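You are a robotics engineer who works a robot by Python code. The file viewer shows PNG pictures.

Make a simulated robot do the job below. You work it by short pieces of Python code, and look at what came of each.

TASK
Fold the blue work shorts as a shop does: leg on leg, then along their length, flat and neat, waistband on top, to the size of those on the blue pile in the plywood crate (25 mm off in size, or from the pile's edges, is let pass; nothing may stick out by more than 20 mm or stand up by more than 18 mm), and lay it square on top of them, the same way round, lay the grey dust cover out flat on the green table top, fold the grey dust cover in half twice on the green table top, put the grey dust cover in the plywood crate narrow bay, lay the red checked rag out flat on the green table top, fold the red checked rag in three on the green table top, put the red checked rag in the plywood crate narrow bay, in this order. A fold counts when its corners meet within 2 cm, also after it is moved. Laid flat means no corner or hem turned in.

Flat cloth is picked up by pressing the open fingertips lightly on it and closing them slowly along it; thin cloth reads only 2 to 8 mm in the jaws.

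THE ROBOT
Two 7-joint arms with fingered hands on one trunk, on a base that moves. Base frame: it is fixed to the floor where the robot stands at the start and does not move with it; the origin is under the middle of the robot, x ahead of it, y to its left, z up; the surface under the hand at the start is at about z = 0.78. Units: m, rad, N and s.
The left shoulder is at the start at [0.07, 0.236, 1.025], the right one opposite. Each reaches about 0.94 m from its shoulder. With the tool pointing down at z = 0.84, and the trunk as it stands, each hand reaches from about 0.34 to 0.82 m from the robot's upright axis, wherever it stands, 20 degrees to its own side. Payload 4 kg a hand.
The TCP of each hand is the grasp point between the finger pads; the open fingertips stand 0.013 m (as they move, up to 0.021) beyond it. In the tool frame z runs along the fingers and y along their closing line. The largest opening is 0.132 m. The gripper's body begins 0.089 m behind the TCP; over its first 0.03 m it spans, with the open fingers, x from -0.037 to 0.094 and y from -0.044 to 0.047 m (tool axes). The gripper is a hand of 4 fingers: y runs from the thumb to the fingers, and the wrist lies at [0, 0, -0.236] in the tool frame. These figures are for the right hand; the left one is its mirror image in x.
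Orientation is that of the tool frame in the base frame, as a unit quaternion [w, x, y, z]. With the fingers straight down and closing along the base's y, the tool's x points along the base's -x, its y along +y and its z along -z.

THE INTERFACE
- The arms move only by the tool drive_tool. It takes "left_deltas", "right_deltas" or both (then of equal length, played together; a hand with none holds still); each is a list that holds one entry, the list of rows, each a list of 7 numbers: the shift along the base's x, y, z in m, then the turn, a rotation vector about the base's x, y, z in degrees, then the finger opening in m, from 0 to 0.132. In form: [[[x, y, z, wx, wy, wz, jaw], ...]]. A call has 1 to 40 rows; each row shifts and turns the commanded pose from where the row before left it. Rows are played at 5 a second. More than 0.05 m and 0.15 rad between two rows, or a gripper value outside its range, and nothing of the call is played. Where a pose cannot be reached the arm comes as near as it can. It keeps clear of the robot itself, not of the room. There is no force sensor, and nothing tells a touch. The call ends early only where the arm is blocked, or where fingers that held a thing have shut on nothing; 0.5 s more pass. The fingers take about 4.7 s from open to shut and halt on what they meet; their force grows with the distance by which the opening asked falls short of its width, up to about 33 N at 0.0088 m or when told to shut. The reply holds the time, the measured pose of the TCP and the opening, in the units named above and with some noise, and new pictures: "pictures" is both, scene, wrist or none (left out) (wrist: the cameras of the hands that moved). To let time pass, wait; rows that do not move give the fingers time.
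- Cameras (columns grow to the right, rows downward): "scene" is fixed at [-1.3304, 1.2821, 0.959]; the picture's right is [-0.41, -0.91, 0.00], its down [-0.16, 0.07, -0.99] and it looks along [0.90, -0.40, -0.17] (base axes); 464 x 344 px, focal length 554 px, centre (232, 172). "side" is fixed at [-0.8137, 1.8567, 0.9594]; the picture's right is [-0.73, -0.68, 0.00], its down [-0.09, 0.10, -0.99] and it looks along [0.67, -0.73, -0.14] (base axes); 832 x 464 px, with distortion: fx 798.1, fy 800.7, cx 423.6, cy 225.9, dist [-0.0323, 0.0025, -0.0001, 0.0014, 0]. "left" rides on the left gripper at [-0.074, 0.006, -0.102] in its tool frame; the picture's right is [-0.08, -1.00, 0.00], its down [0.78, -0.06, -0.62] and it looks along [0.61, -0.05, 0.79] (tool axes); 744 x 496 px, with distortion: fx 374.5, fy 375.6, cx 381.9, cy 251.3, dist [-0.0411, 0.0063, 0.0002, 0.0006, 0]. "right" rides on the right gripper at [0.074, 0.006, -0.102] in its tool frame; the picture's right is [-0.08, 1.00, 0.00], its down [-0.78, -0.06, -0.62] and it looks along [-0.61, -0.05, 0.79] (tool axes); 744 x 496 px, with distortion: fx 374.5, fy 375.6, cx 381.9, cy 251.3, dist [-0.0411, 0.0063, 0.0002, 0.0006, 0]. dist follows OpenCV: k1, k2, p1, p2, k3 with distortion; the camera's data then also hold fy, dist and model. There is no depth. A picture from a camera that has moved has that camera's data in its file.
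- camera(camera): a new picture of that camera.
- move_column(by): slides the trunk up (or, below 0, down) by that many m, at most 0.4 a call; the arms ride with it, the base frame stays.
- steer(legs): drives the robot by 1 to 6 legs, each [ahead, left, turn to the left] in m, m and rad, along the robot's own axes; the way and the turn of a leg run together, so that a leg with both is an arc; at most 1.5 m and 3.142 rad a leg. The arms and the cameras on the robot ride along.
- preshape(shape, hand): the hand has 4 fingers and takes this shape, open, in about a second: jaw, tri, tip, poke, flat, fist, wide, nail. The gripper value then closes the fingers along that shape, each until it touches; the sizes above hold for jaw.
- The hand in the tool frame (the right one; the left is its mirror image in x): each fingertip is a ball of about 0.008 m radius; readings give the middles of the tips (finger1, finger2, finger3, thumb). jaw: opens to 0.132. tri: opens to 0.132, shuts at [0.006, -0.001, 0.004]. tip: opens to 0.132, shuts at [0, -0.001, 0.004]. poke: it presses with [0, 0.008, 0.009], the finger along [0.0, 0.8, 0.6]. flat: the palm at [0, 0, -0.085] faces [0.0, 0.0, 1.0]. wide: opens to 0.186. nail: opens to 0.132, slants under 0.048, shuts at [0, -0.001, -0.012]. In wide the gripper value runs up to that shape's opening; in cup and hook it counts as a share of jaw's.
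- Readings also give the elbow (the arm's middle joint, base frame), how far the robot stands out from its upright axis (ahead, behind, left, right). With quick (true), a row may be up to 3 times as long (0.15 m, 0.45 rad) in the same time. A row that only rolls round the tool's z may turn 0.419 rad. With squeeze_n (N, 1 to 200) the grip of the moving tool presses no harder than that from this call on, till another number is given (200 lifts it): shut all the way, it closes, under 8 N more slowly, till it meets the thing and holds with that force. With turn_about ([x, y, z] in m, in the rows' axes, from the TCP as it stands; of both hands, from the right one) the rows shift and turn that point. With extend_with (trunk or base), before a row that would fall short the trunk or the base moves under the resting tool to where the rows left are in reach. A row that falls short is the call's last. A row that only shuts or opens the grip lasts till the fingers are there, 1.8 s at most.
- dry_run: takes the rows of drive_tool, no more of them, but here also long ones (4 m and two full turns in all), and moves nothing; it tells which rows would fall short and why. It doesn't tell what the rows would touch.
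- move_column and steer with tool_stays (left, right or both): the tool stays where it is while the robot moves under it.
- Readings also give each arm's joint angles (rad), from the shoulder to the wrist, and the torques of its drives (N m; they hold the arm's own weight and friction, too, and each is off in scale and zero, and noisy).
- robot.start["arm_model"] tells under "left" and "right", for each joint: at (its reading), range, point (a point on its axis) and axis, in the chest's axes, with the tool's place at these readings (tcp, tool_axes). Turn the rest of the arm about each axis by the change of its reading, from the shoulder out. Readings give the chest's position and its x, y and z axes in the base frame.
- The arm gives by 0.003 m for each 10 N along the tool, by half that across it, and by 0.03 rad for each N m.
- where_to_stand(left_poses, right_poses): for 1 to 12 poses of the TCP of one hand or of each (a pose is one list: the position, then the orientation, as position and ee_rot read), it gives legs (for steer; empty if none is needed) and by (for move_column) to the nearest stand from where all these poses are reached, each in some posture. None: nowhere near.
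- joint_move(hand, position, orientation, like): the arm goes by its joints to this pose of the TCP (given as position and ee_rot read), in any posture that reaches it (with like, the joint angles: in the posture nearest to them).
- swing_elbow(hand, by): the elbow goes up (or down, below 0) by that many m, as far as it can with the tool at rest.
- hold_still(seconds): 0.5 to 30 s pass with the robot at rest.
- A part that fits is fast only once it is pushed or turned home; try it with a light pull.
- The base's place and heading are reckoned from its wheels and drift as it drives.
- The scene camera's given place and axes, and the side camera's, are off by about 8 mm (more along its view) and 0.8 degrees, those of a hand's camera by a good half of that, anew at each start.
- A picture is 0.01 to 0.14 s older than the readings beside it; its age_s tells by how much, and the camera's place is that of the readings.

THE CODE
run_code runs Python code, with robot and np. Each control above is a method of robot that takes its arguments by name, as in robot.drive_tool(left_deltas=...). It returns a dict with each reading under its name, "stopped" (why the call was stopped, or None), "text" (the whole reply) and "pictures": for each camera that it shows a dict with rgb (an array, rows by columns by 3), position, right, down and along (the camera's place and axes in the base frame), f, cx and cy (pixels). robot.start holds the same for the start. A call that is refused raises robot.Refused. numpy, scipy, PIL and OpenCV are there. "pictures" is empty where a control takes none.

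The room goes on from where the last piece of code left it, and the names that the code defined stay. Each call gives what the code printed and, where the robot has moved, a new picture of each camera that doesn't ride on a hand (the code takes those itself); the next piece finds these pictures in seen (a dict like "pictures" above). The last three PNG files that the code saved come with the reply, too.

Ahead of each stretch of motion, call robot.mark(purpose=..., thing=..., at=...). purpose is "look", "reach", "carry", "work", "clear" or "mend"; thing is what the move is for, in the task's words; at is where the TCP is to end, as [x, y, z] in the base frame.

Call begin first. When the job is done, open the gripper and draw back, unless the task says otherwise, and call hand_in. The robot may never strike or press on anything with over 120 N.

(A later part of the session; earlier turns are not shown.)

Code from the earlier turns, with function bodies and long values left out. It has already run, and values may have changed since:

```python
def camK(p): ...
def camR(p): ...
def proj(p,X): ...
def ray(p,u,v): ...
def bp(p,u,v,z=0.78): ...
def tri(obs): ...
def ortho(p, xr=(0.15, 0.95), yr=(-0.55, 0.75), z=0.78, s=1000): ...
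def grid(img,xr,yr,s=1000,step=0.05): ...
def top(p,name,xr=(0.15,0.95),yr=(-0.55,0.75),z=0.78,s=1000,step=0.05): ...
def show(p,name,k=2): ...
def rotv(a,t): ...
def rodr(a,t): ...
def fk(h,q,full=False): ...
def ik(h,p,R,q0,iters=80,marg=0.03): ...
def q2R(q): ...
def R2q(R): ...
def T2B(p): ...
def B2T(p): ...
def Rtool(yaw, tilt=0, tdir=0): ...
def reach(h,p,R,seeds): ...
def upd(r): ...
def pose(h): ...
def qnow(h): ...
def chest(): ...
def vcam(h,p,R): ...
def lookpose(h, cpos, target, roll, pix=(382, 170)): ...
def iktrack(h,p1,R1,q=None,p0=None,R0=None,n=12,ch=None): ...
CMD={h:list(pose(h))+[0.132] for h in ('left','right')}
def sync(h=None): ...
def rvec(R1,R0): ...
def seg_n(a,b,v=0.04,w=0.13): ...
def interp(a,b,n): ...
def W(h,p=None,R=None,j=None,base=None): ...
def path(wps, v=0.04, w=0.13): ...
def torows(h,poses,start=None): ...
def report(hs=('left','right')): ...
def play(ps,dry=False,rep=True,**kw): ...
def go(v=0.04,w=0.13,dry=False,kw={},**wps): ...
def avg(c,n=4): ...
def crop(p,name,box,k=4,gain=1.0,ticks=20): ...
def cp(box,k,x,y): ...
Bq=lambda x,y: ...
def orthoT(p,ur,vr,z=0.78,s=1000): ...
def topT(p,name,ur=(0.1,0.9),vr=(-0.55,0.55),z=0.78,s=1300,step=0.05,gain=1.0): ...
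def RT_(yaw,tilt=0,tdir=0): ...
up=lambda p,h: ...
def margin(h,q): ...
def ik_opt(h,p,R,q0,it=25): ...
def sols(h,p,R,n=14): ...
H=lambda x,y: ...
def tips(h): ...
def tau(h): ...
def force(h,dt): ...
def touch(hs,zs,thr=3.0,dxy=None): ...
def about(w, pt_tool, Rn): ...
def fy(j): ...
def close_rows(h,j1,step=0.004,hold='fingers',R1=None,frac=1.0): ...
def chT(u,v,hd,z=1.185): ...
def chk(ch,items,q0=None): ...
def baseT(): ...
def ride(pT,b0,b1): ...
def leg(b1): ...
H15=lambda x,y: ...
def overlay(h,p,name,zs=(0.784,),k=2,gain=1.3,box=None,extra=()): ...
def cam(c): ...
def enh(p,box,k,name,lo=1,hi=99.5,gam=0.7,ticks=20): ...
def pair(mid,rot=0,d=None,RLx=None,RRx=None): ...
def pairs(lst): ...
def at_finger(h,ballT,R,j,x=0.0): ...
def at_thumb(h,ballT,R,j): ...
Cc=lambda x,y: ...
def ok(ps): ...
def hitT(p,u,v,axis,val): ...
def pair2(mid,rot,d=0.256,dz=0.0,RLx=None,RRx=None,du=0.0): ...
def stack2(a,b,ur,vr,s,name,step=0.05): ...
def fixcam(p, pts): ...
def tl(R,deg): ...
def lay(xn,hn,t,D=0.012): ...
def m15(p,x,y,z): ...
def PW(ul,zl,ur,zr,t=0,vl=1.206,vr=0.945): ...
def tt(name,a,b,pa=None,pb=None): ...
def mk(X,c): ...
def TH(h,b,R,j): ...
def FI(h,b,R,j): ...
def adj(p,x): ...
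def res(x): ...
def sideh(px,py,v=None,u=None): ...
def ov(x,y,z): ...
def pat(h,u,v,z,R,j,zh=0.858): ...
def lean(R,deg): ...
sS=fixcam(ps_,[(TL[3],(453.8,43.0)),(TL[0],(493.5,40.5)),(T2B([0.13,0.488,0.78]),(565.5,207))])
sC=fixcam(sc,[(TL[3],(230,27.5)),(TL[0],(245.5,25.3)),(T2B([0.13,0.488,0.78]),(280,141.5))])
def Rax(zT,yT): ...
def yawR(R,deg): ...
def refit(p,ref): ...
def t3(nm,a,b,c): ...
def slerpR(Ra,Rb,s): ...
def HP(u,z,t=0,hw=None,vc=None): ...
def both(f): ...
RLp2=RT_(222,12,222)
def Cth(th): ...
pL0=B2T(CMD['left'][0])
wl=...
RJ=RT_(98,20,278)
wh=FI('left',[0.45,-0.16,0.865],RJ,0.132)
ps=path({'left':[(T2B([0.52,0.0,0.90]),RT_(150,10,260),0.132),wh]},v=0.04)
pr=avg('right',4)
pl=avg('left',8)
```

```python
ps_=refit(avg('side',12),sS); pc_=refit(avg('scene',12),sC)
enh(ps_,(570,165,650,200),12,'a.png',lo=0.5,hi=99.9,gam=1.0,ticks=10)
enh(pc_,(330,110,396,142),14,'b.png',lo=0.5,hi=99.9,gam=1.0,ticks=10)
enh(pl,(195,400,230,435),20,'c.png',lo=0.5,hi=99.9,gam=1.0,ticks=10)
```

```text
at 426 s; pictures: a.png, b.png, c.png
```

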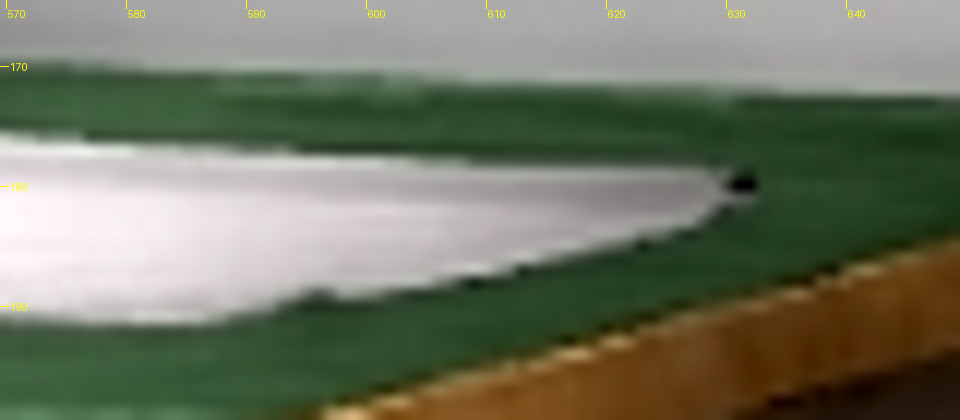

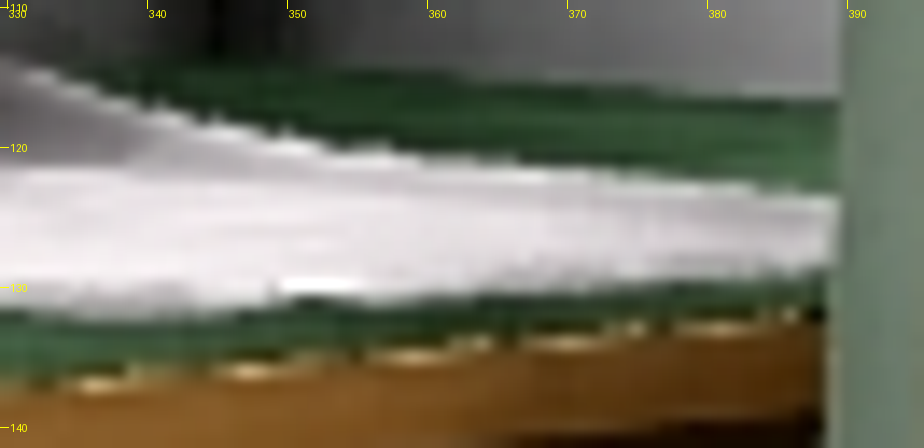

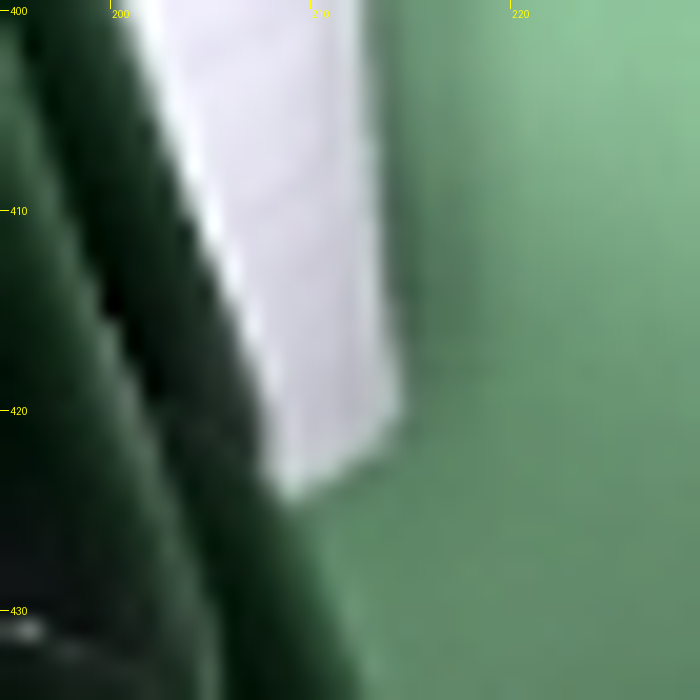

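```python
RS=RT_(180,28,0)
Rm3=RT_(198,2.5,198)
wl=[FI('left',[0.48,-0.165,0.865],RT_(140,22,320),0.07),FI('left',[0.53,-0.165,0.85],RS,0.008)]
wr=[(T2B([0.728,-0.143,0.845]),lean(RT_(198,4,195),-6),0.0),(T2B([0.730,-0.152,0.812]),Rm3,0.0)]
robot.mark(purpose='mend',thing='grey dust cover',at=list(wr[-1][0]))
ps=path({'left':wl,'right':wr},v=0.02); print(len(ps['left']))
if ok(ps): play(ps)
pl=avg('left',5); pr=avg('right',5)
show(pl,'l.png',1); show(pr,'r.png',1)
topT(pr,'t.png',ur=(0.4,0.85),vr=(-0.25,0.2),z=0.783,s=1800)
```

```text
12
left hand would fall short: row 12 (row 12: joint 2, 5 at its end (1 is at the shoulder); short by 0.006 m and 0.122 rad; the last pose is in reach with the trunk moved by -0.05 m; with extend_with the robot looks for a place from which the rows are in reach)
left fingertips at the last pose, as now bent (base frame): [[0.492, -0.045, 0.822], [0.498, -0.067, 0.823], [0.502, -0.09, 0.823], [0.627, -0.041, 0.894]]
right fingertips at the last pose, as now bent (base frame): [[0.687, -0.064, 0.811], [0.739, -0.008, 0.81], [0.665, -0.023, 0.811], [0.754, 0.001, 0.81]]
at 426 s; pictures: scene, side, l.png, r.png, t.png
```

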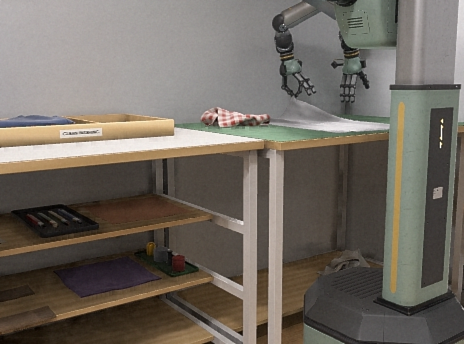

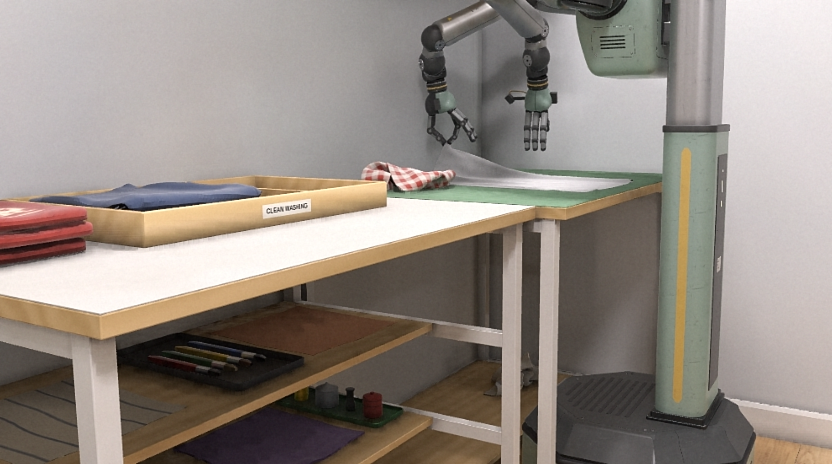

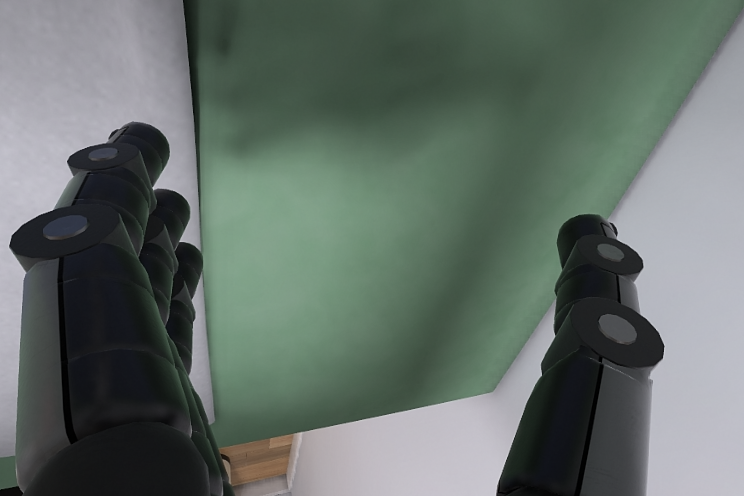

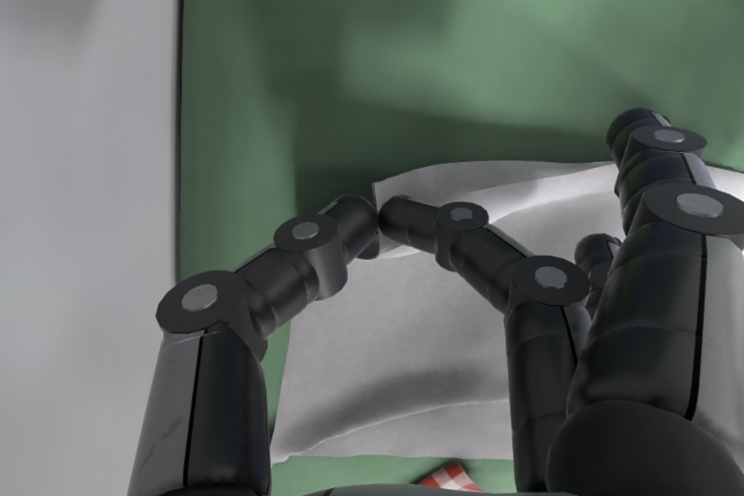

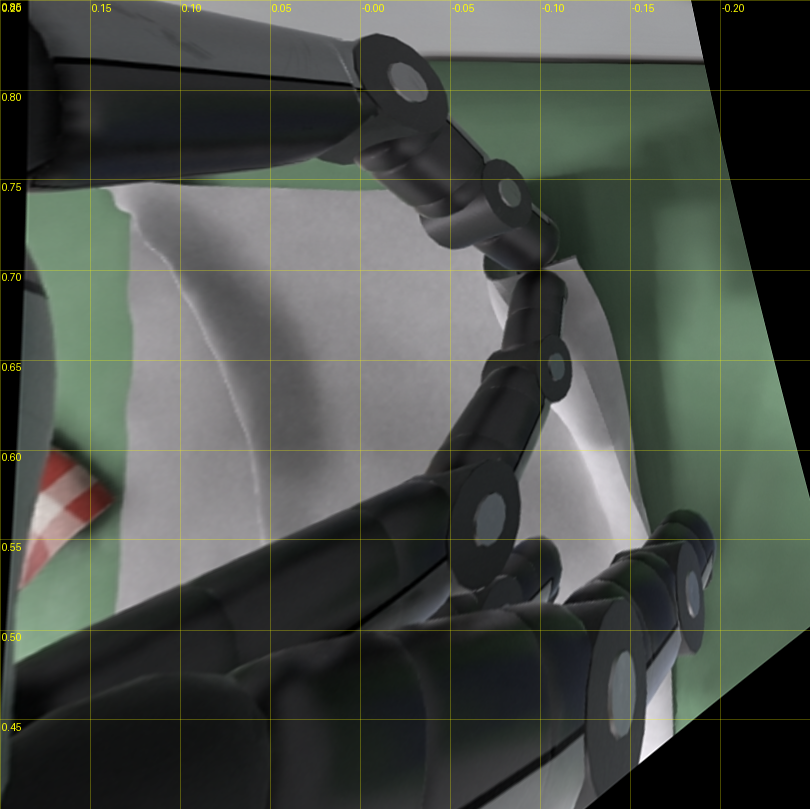

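```python
def feas(h,ch,pB,R,q0=None):
    c,Rc=ch
    q,e=ik_opt(h,Rc.T@(pB-c),Rc.T@R,(qnow(h) if q0 is None else q0)); return q,e,margin(h,q).min()
import time; t0=time.time()
for (bu,bv,cz) in [(0.094,0.05,1.235),(0.094,0.05,1.15),(0.02,-0.05,1.15)]:
  ch=chT(bu,bv,0,cz)
  for yaw,tilt in [(180,10),(150,15),(130,15),(100,15)]:
    R=RT_(yaw,tilt,yaw+180); out=[];q0=None
    for u in (0.6,0.45,0.35,0.28):
        q,e,m=feas('left',ch,FI('left',[u,-0.17,0.792],R,0.008)[0],R,q0); q0=q; out.append(f'{e:.3f}/{m:.2f}')
    print(bu,bv,cz,yaw,tilt,out, round(time.time()-t0,1))
```

```text
0.094 0.05 1.235 180 10 ['0.023/0.03', '0.018/0.03', '0.040/0.03', '0.063/0.03'] 0.3
0.094 0.05 1.235 150 15 ['0.000/0.04', '0.000/0.03', '0.021/0.03', '0.047/0.03'] 0.5
0.094 0.05 1.235 130 15 ['0.000/0.08', '0.000/0.09', '0.001/0.03', '0.027/0.03'] 1.0
0.094 0.05 1.235 100 15 ['0.000/0.09', '0.000/0.15', '0.000/0.07', '0.001/0.03'] 1.4
0.094 0.05 1.15 180 10 ['0.020/0.03', '0.019/0.03', '0.044/0.03', '0.070/0.03'] 1.6
0.094 0.05 1.15 150 15 ['0.000/0.03', '0.000/0.03', '0.029/0.03', '0.059/0.03'] 1.7
0.094 0.05 1.15 130 15 ['0.000/0.09', '0.000/0.07', '0.011/0.03', '0.041/0.03'] 1.8
0.094 0.05 1.15 100 15 ['0.000/0.12', '0.000/0.14', '0.000/0.04', '0.016/0.03'] 1.9
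0.02 -0.05 1.15 180 10 ['0.000/0.13', '0.000/0.19', '0.000/0.12', '0.000/0.03'] 2.0
0.02 -0.05 1.15 150 15 ['0.000/0.28', '0.000/0.30', '0.000/0.19', '0.000/0.06'] 2.0
0.02 -0.05 1.15 130 15 ['0.000/0.32', '0.000/0.37', '0.000/0.27', '0.000/0.15'] 2.0
0.02 -0.05 1.15 100 15 ['0.000/0.33', '0.000/0.44', '0.000/0.38', '0.000/0.27'] 2.1
at 426 s; pictures: none, as the robot has not moved
```

```python
RS=RT_(128,15,308)
wl=[FI('left',[0.49,-0.17,0.86],RT_(113,18,293),0.07),FI('left',[0.535,-0.178,0.845],RS,0.008)]
ps=path({'left':wl,'right':wr},v=0.01); print(len(ps['left']))
if ok(ps): play(ps)
pl=avg('left',5); pr=avg('right',5)
show(pl,'l.png',1); show(pr,'r.png',1)
topT(pr,'t.png',ur=(0.4,0.85),vr=(-0.25,0.2),z=0.783,s=1800)
```

```text
11
every row is in reach
left fingertips at the last pose, as now bent (base frame): [[0.527, -0.011, 0.83], [0.513, -0.03, 0.831], [0.498, -0.047, 0.831], [0.623, -0.123, 0.871]]
right fingertips at the last pose, as now bent (base frame): [[0.687, -0.064, 0.811], [0.738, -0.008, 0.81], [0.664, -0.024, 0.811], [0.754, 0.001, 0.81]]
left pos [ 0.5663 -0.0756  0.8541] T [ 0.5405 -0.1851  0.8541] err [-0.6  0.5  1.3] roterr [-0.2 -0.   0. ] jaw 0.0088 q [ 1.7  -0.33 -1.96  1.38 -0.99 -0.   -0.73] elbowT [0.48 0.14 1.26]
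right pos [ 0.7438 -0.0052  0.8123] T [ 0.7284 -0.1508  0.8123] err [-1.8  0.8  0.3] roterr [ 0.1 -0.   0. ] jaw 0.0085 q [ 1.66  0.29 -2.22  1.09 -1.08  0.37 -1.03] elbowT [ 0.5  -0.26  1.25]
t 429.2 base [0.0742, 0.0684, 0.199] chest [0.0824, 0.0666, 1.2342]
at 429 s; pictures: scene, side, l.png, r.png, t.png
```

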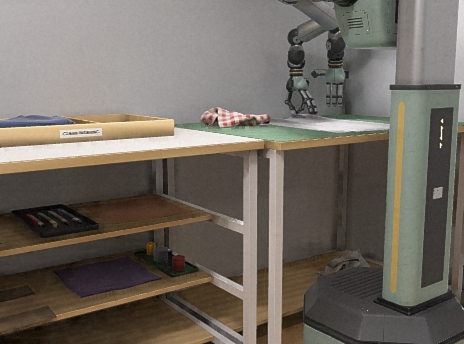

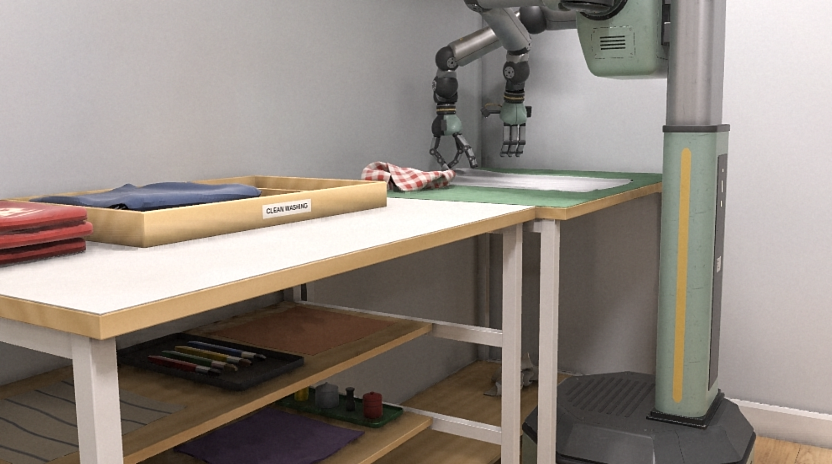

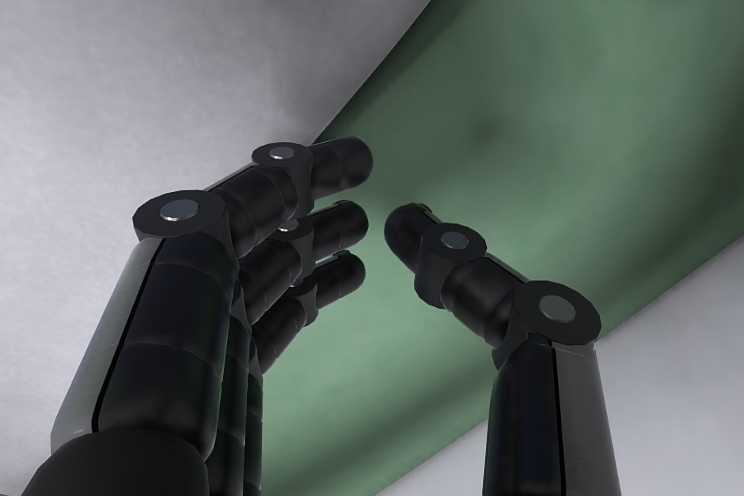

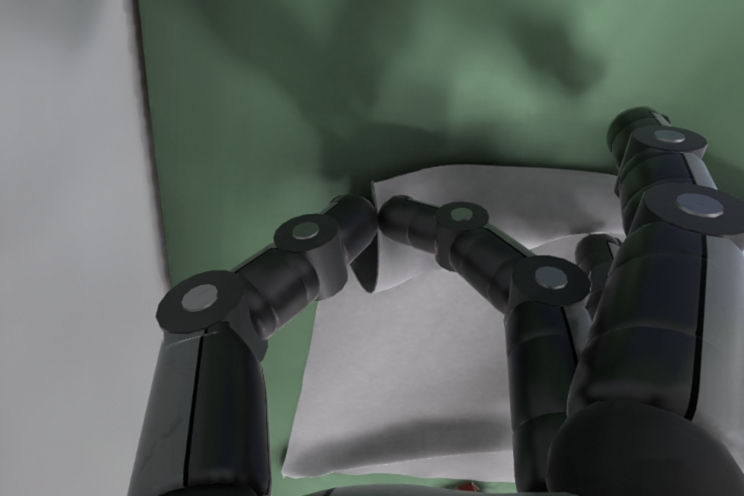

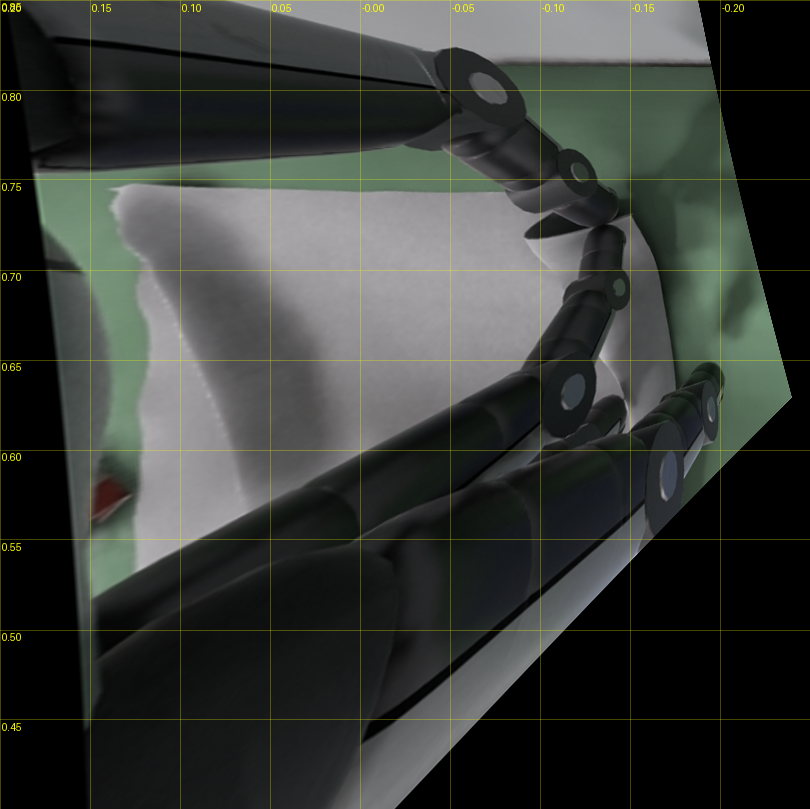

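```python
print(B2T(pl['position']),B2T(pr['position']))
for (x,y) in [(431,0),(400,40),(360,90),(315,140)]:
    print((x,y),[B2T(bp(pl,x,y,z)).round(3) for z in (0.783,0.79,0.80)])
enh(pl,(230,0,480,160),4,'a.png',lo=1,hi=99.5,gam=0.8)
enh(pr,(440,140,744,300),4,'b.png',lo=1,hi=99.5,gam=0.8)
ps_=refit(avg('side',8),sS); enh(ps_,(430,155,650,200),5,'c.png',lo=0.5,hi=99.9,gam=1.3)
```

```text
[ 0.5791 -0.1164  0.9511] [ 0.7493 -0.2181  0.9174]
(431, 0) [array([ 0.611, -0.176,  0.783]), array([ 0.61 , -0.173,  0.79 ]), array([ 0.608, -0.17 ,  0.8  ])]
(400, 40) [array([ 0.592, -0.176,  0.783]), array([ 0.592, -0.174,  0.79 ]), array([ 0.591, -0.17 ,  0.8  ])]
(360, 90) [array([ 0.566, -0.176,  0.783]), array([ 0.567, -0.173,  0.79 ]), array([ 0.568, -0.17 ,  0.8  ])]
(315, 140) [array([ 0.536, -0.173,  0.783]), array([ 0.538, -0.171,  0.79 ]), array([ 0.541, -0.168,  0.8  ])]
at 429 s; pictures: a.png, b.png, c.png
```

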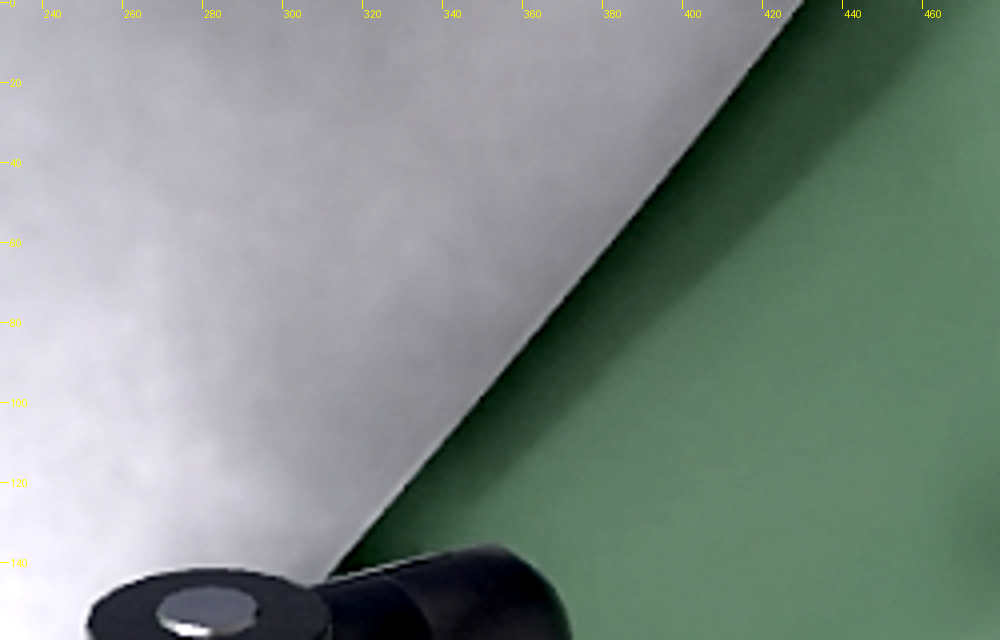

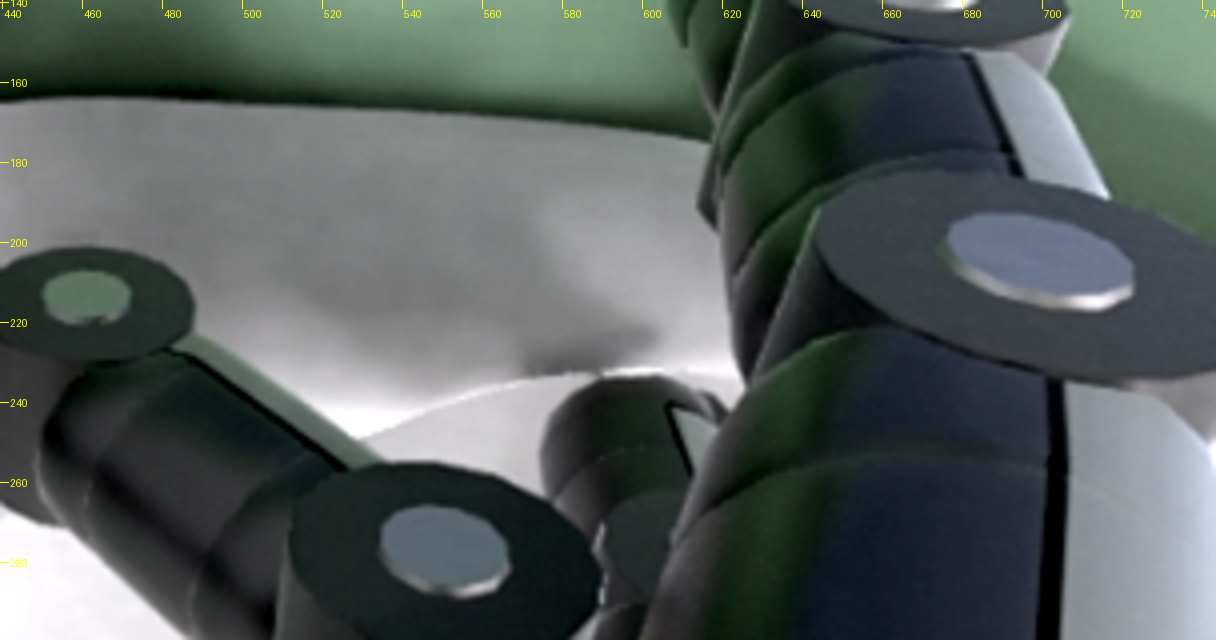

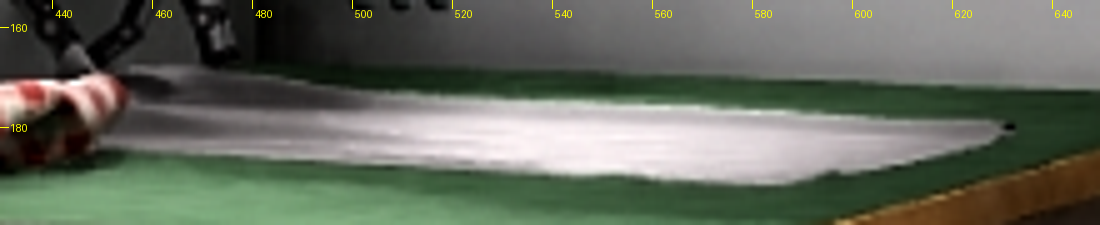

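```python
wl=[FI('left',[0.582,-0.205,0.822],RS,0.008),FI('left',[0.586,-0.200,0.805],RS,0.008),FI('left',[0.586,-0.170,0.802],RS,0.008),FI('left',[0.584,-0.150,0.795],RS,0.008)]
robot.mark(purpose='mend',thing='grey dust cover',at=list(wl[-1][0]))
ps=path({'left':wl},v=[0.03,0.012,0.01,0.01]); print(len(ps['left']))
if ok(ps): play(ps)
print([B2T(t).round(4) for t in tips('left')])
pl=avg('left',5); pr=avg('right',5)
show(pl,'l.png',1); show(pr,'r.png',1)
ps_=refit(avg('side',8),sS); enh(ps_,(430,145,650,200),5,'c.png',lo=0.5,hi=99.9,gam=1.3)
```

```text
11
left hand would fall short: row 2 (row 2: the arm would meet the other arm; short by 0.008 m and 0.0 rad; another posture of the arm reaches the last pose; with extend_with the robot looks for a place from which the rows are in reach)
left fingertips at the last pose, as now bent (base frame): [[0.617, -0.015, 0.797], [0.602, -0.032, 0.798], [0.588, -0.05, 0.797], [0.618, -0.046, 0.806]]
[array([ 0.5534, -0.1648,  0.8475]), array([ 0.535 , -0.1781,  0.8469]), array([ 0.5172, -0.1925,  0.8466]), array([ 0.5478, -0.1949,  0.854 ])]
at 429 s; pictures: scene, side, l.png, r.png, c.png
```

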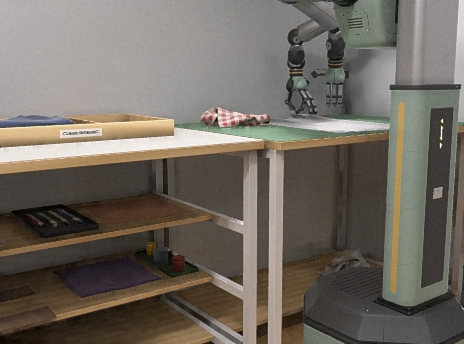

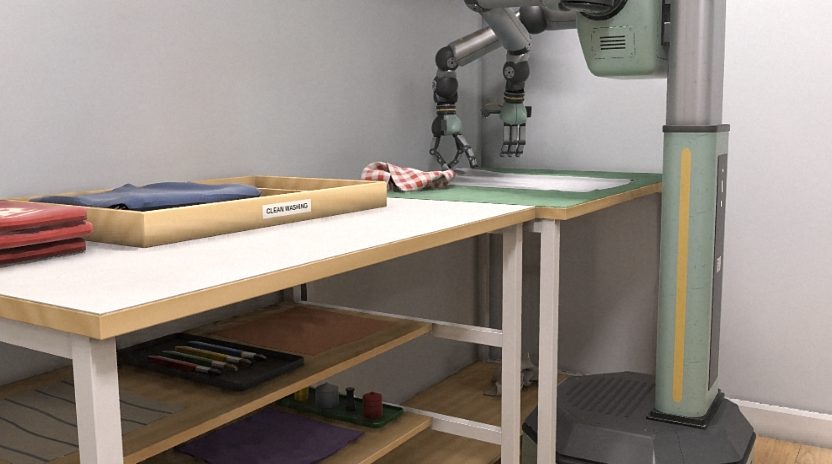

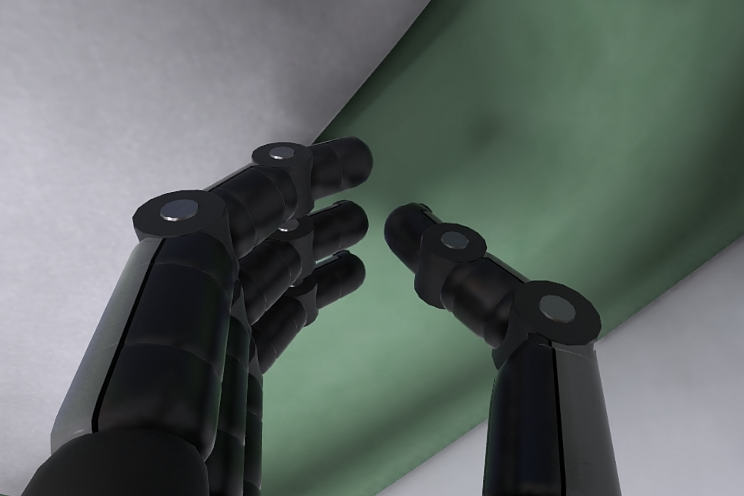

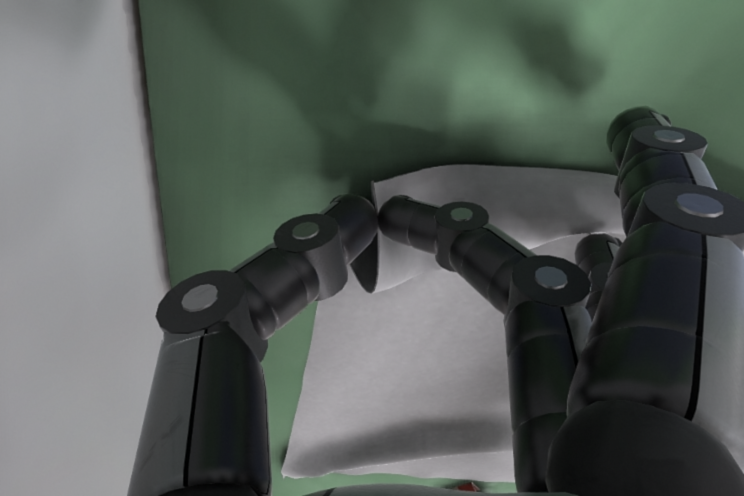

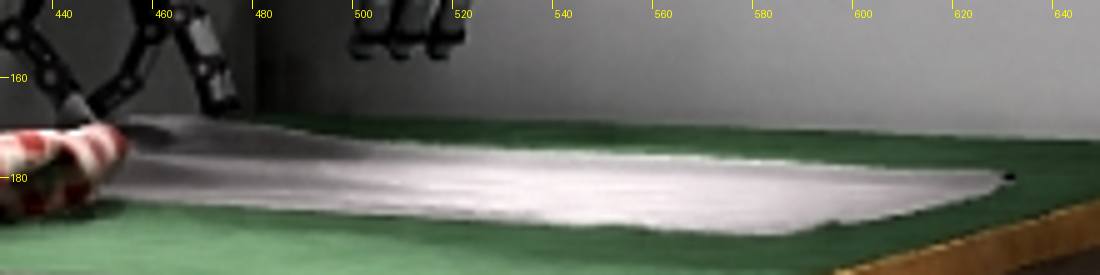

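```python
RS2=RT_(128,19,326)
print(B2T(RS2[:,0]).round(2),B2T(RS2[:,2]).round(2))
for uc in (0.586,0.58,0.574):
    wl=[FI('left',[uc-0.006,-0.205,0.822],RS2,0.008),FI('left',[uc,-0.200,0.803],RS2,0.008),FI('left',[uc,-0.170,0.802],RS2,0.008),FI('left',[uc-0.002,-0.150,0.797],RS2,0.008)]
    ps=path({'left':wl},v=[0.03,0.012,0.01,0.01])
    if ok(ps):
        print('uc',uc); robot.mark(purpose='mend',thing='grey dust cover',at=list(wl[-1][0])); play(ps); break
print([B2T(t).round(4) for t in tips('left')])
pl=avg('left',5); pr=avg('right',5)
show(pl,'l.png',1); show(pr,'r.png',1)
ps_=refit(avg('side',8),sS); enh(ps_,(430,145,650,200),5,'c.png',lo=0.5,hi=99.9,gam=1.3)
```

```text
[-0.77 -0.63 -0.1 ] [ 0.27 -0.18 -0.95]
every row is in reach
left fingertips at the last pose, as now bent (base frame): [[0.617, -0.015, 0.802], [0.601, -0.032, 0.8], [0.588, -0.05, 0.797], [0.617, -0.046, 0.809]]
uc 0.586
left pos [ 0.6079 -0.039   0.8074] T [ 0.5885 -0.1574  0.8074] err [-0.8  0.3  2.1] roterr [ 0.1 -0.1  0.1] jaw 0.0085 q [ 1.42 -0.24 -1.81  1.27 -1.12 -0.35 -1.  ] elbowT [0.48 0.17 1.18]
t 432.5 base [0.0742, 0.0684, 0.199] chest [0.0824, 0.0666, 1.2348]
[array([ 0.6008, -0.1351,  0.8016]), array([ 0.5836, -0.1499,  0.7992]), array([ 0.5656, -0.1633,  0.7969]), array([ 0.5976, -0.1687,  0.808 ])]
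at 433 s; pictures: scene, side, l.png, r.png, c.png
```

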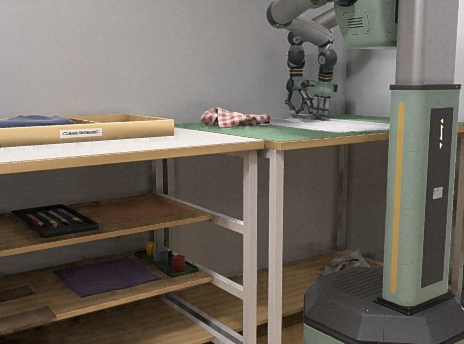

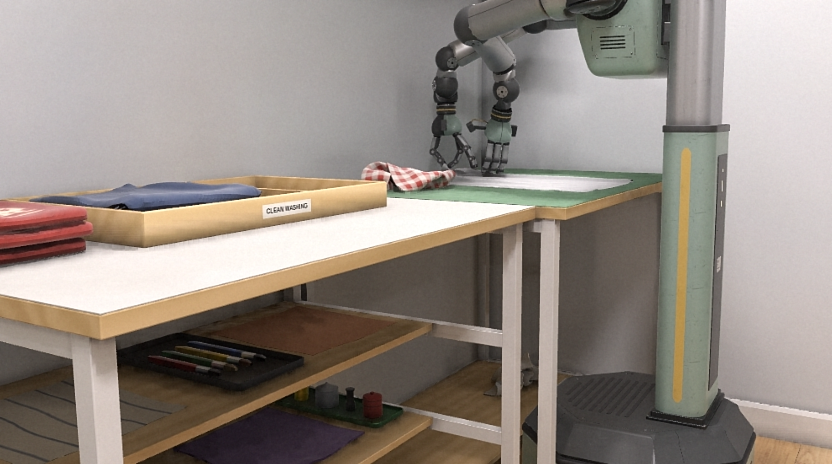

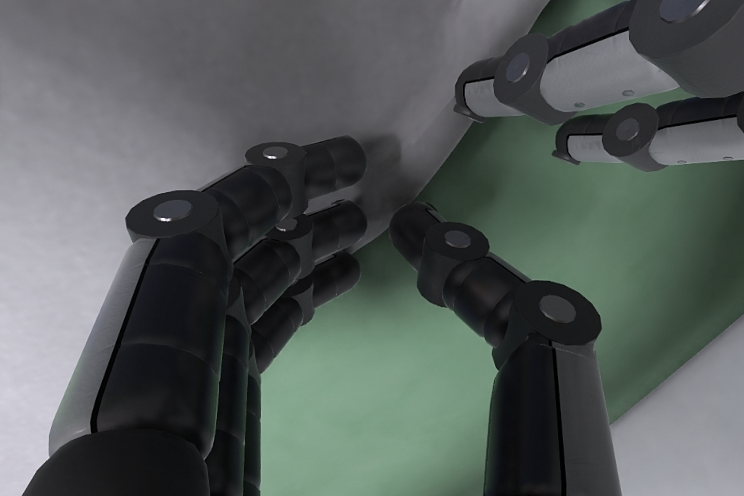

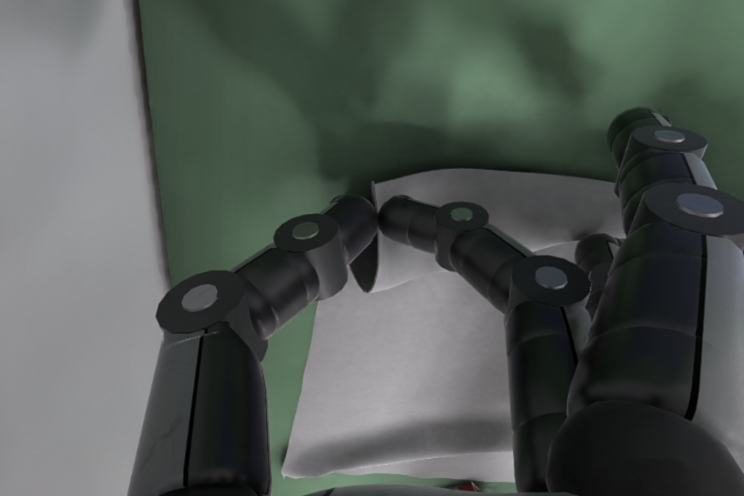

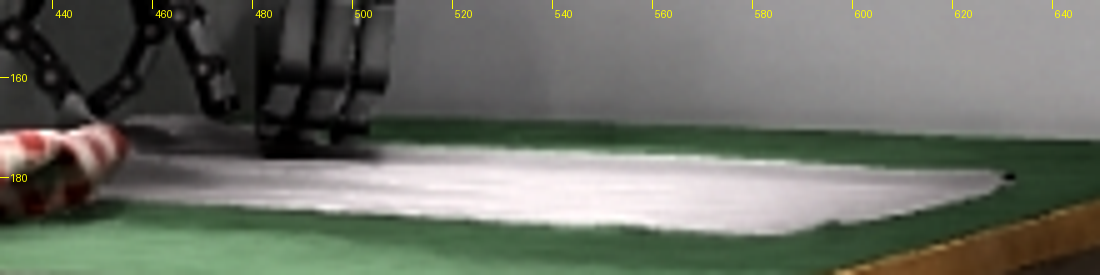

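```python
pl=avg('left',8)
enh(pl,(280,0,580,320),3,'a.png',lo=1,hi=99.5,gam=0.6)
for (x,y) in [(548,0),(470,128),(420,195),(388,228),(360,247)]:
    print((x,y),[B2T(bp(pl,x,y,z)).round(3) for z in (0.783,0.79,0.80)])
print(B2T(pl['position']))
```

```text
(548, 0) [array([ 0.685, -0.166,  0.783]), array([ 0.681, -0.161,  0.79 ]), array([ 0.675, -0.155,  0.8  ])]
(470, 128) [array([ 0.637, -0.175,  0.783]), array([ 0.635, -0.17 ,  0.79 ]), array([ 0.634, -0.164,  0.8  ])]
(420, 195) [array([ 0.605, -0.177,  0.783]), array([ 0.606, -0.172,  0.79 ]), array([ 0.606, -0.166,  0.8  ])]
(388, 228) [array([ 0.586, -0.176,  0.783]), array([ 0.588, -0.171,  0.79 ]), array([ 0.59 , -0.164,  0.8  ])]
(360, 247) [array([ 0.573, -0.171,  0.783]), array([ 0.575, -0.167,  0.79 ]), array([ 0.579, -0.16 ,  0.8  ])]
[ 0.6142 -0.0905  0.9098]
at 433 s; pictures: a.png
```

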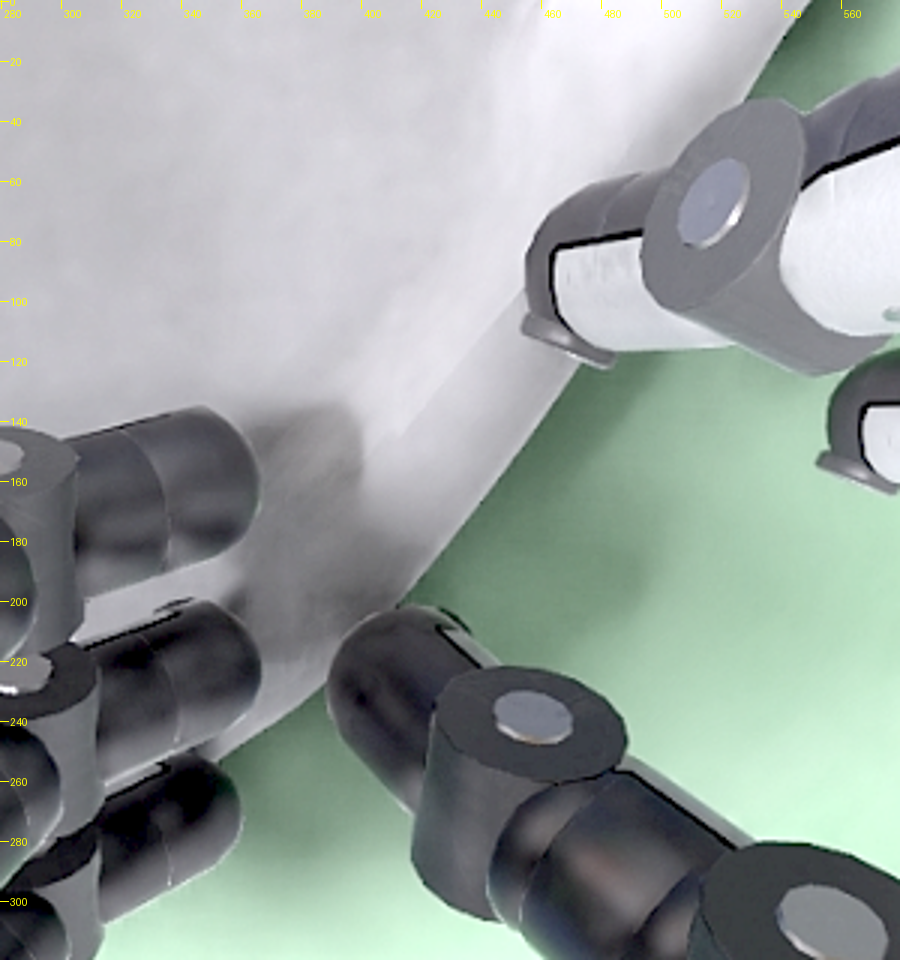

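```python
wl=[FI('left',[0.565,-0.151,0.7925],RS,0.008),FI('left',[0.51,-0.158,0.7915],RS,0.008)]
ps=path({'left':wl},v=[0.008,0.012])
robot.mark(purpose='mend',thing='grey dust cover',at=list(wl[-1][0]))
if ok(ps): play(ps)
print([B2T(t).round(4) for t in tips('left')])
pl=avg('left',6); pr=avg('right',5)
show(pl,'l.png',1); show(pr,'r.png',1)
enh(pl,(200,0,580,380),3,'a.png',lo=1,hi=99.5,gam=0.6)
```

```text
every row is in reach
left fingertips at the last pose, as now bent (base frame): [[0.545, -0.036, 0.793], [0.531, -0.054, 0.793], [0.515, -0.071, 0.793], [0.549, -0.07, 0.801]]
left pos [ 0.5371 -0.0599  0.801 ] T [ 0.515 -0.164  0.801] err [-1.4  1.5  1.7] roterr [-0.  -0.   0.3] jaw 0.0083 q [ 1.37 -0.23 -1.77  1.4  -1.18 -0.34 -0.89] elbowT [0.48 0.18 1.16]
t 434.5 base [0.0742, 0.0684, 0.199] chest [0.0822, 0.0665, 1.2348]
[array([ 0.5267, -0.142 ,  0.7933]), array([ 0.509 , -0.1559,  0.7925]), array([ 0.4909, -0.1699,  0.7933]), array([ 0.524 , -0.1754,  0.8008])]
at 435 s; pictures: scene, side, l.png, r.png, a.png
```

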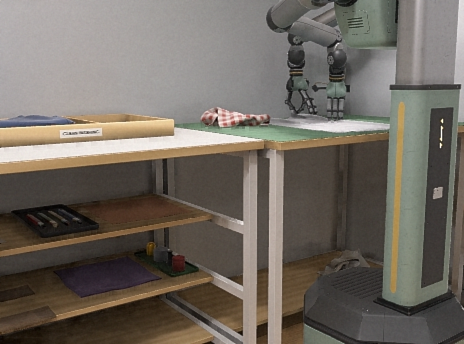

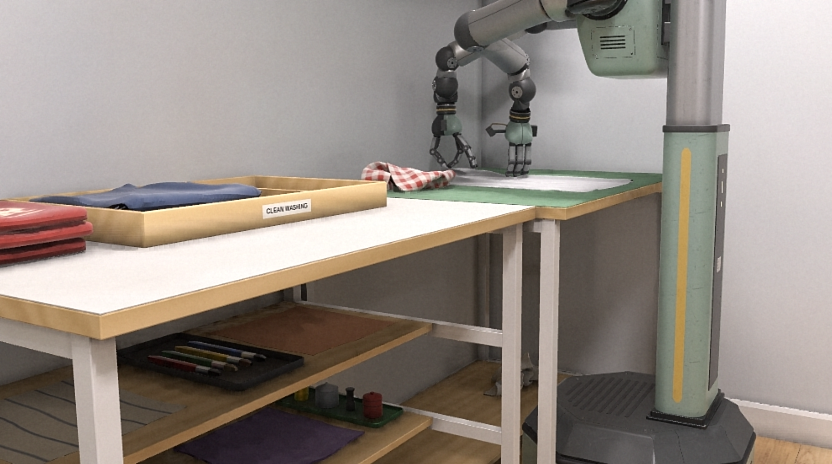

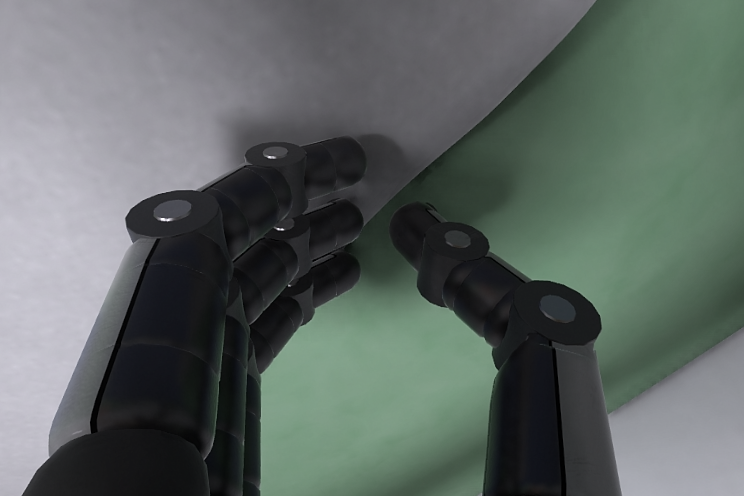

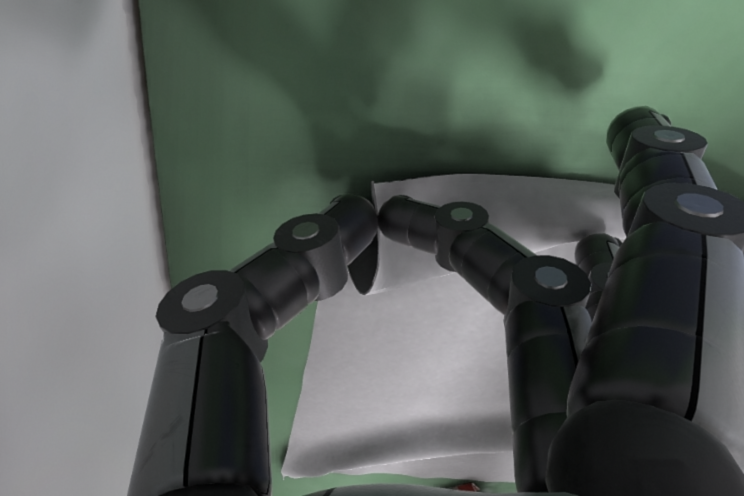

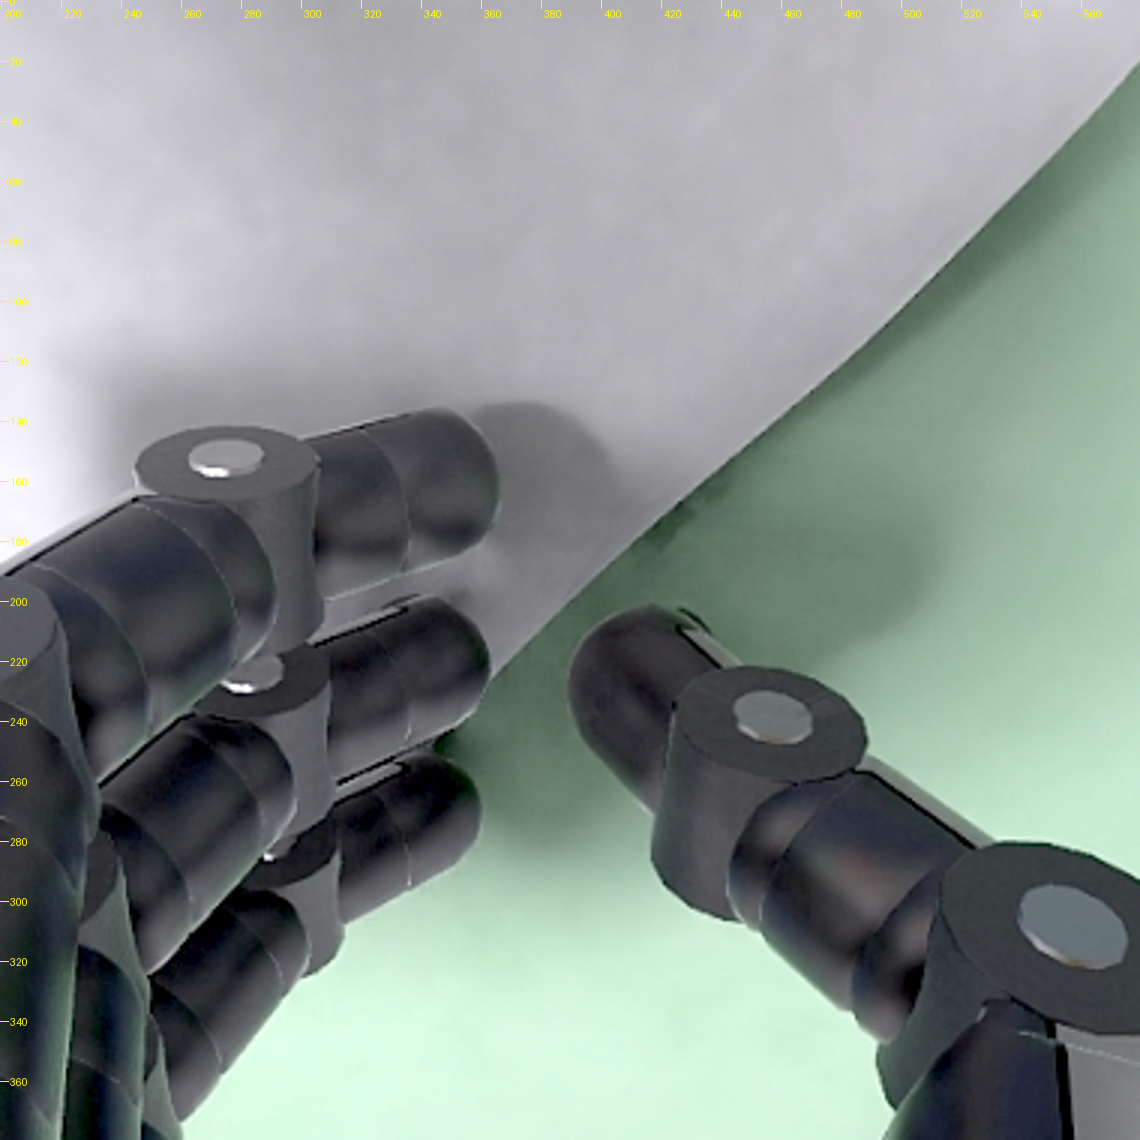

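```python
for (x,y) in [(596,0),(540,62),(480,122),(420,172),(365,223),(345,245)]:
    print((x,y),[B2T(bp(pl,x,y,z)).round(3) for z in (0.783,0.787)])
topT(pl,'t.png',ur=(0.42,0.65),vr=(-0.22,0.02),z=0.784,s=4000,step=0.02,gain=1.5)
enh(pl,(440,0,620,150),6,'a.png',lo=20,hi=99.5,gam=1.0)
ps_=refit(avg('side',8),sS); enh(ps_,(430,145,650,200),5,'c.png',lo=0.5,hi=99.9,gam=1.3)
```

```text
(596, 0) [array([ 0.612, -0.176,  0.783]), array([ 0.61 , -0.173,  0.787])]
(540, 62) [array([ 0.589, -0.177,  0.783]), array([ 0.588, -0.174,  0.787])]
(480, 122) [array([ 0.563, -0.176,  0.783]), array([ 0.563, -0.173,  0.787])]
(420, 172) [array([ 0.537, -0.172,  0.783]), array([ 0.537, -0.169,  0.787])]
(365, 223) [array([ 0.509, -0.169,  0.783]), array([ 0.51 , -0.167,  0.787])]
(345, 245) [array([ 0.497, -0.169,  0.783]), array([ 0.499, -0.167,  0.787])]
at 435 s; pictures: t.png, a.png, c.png
```

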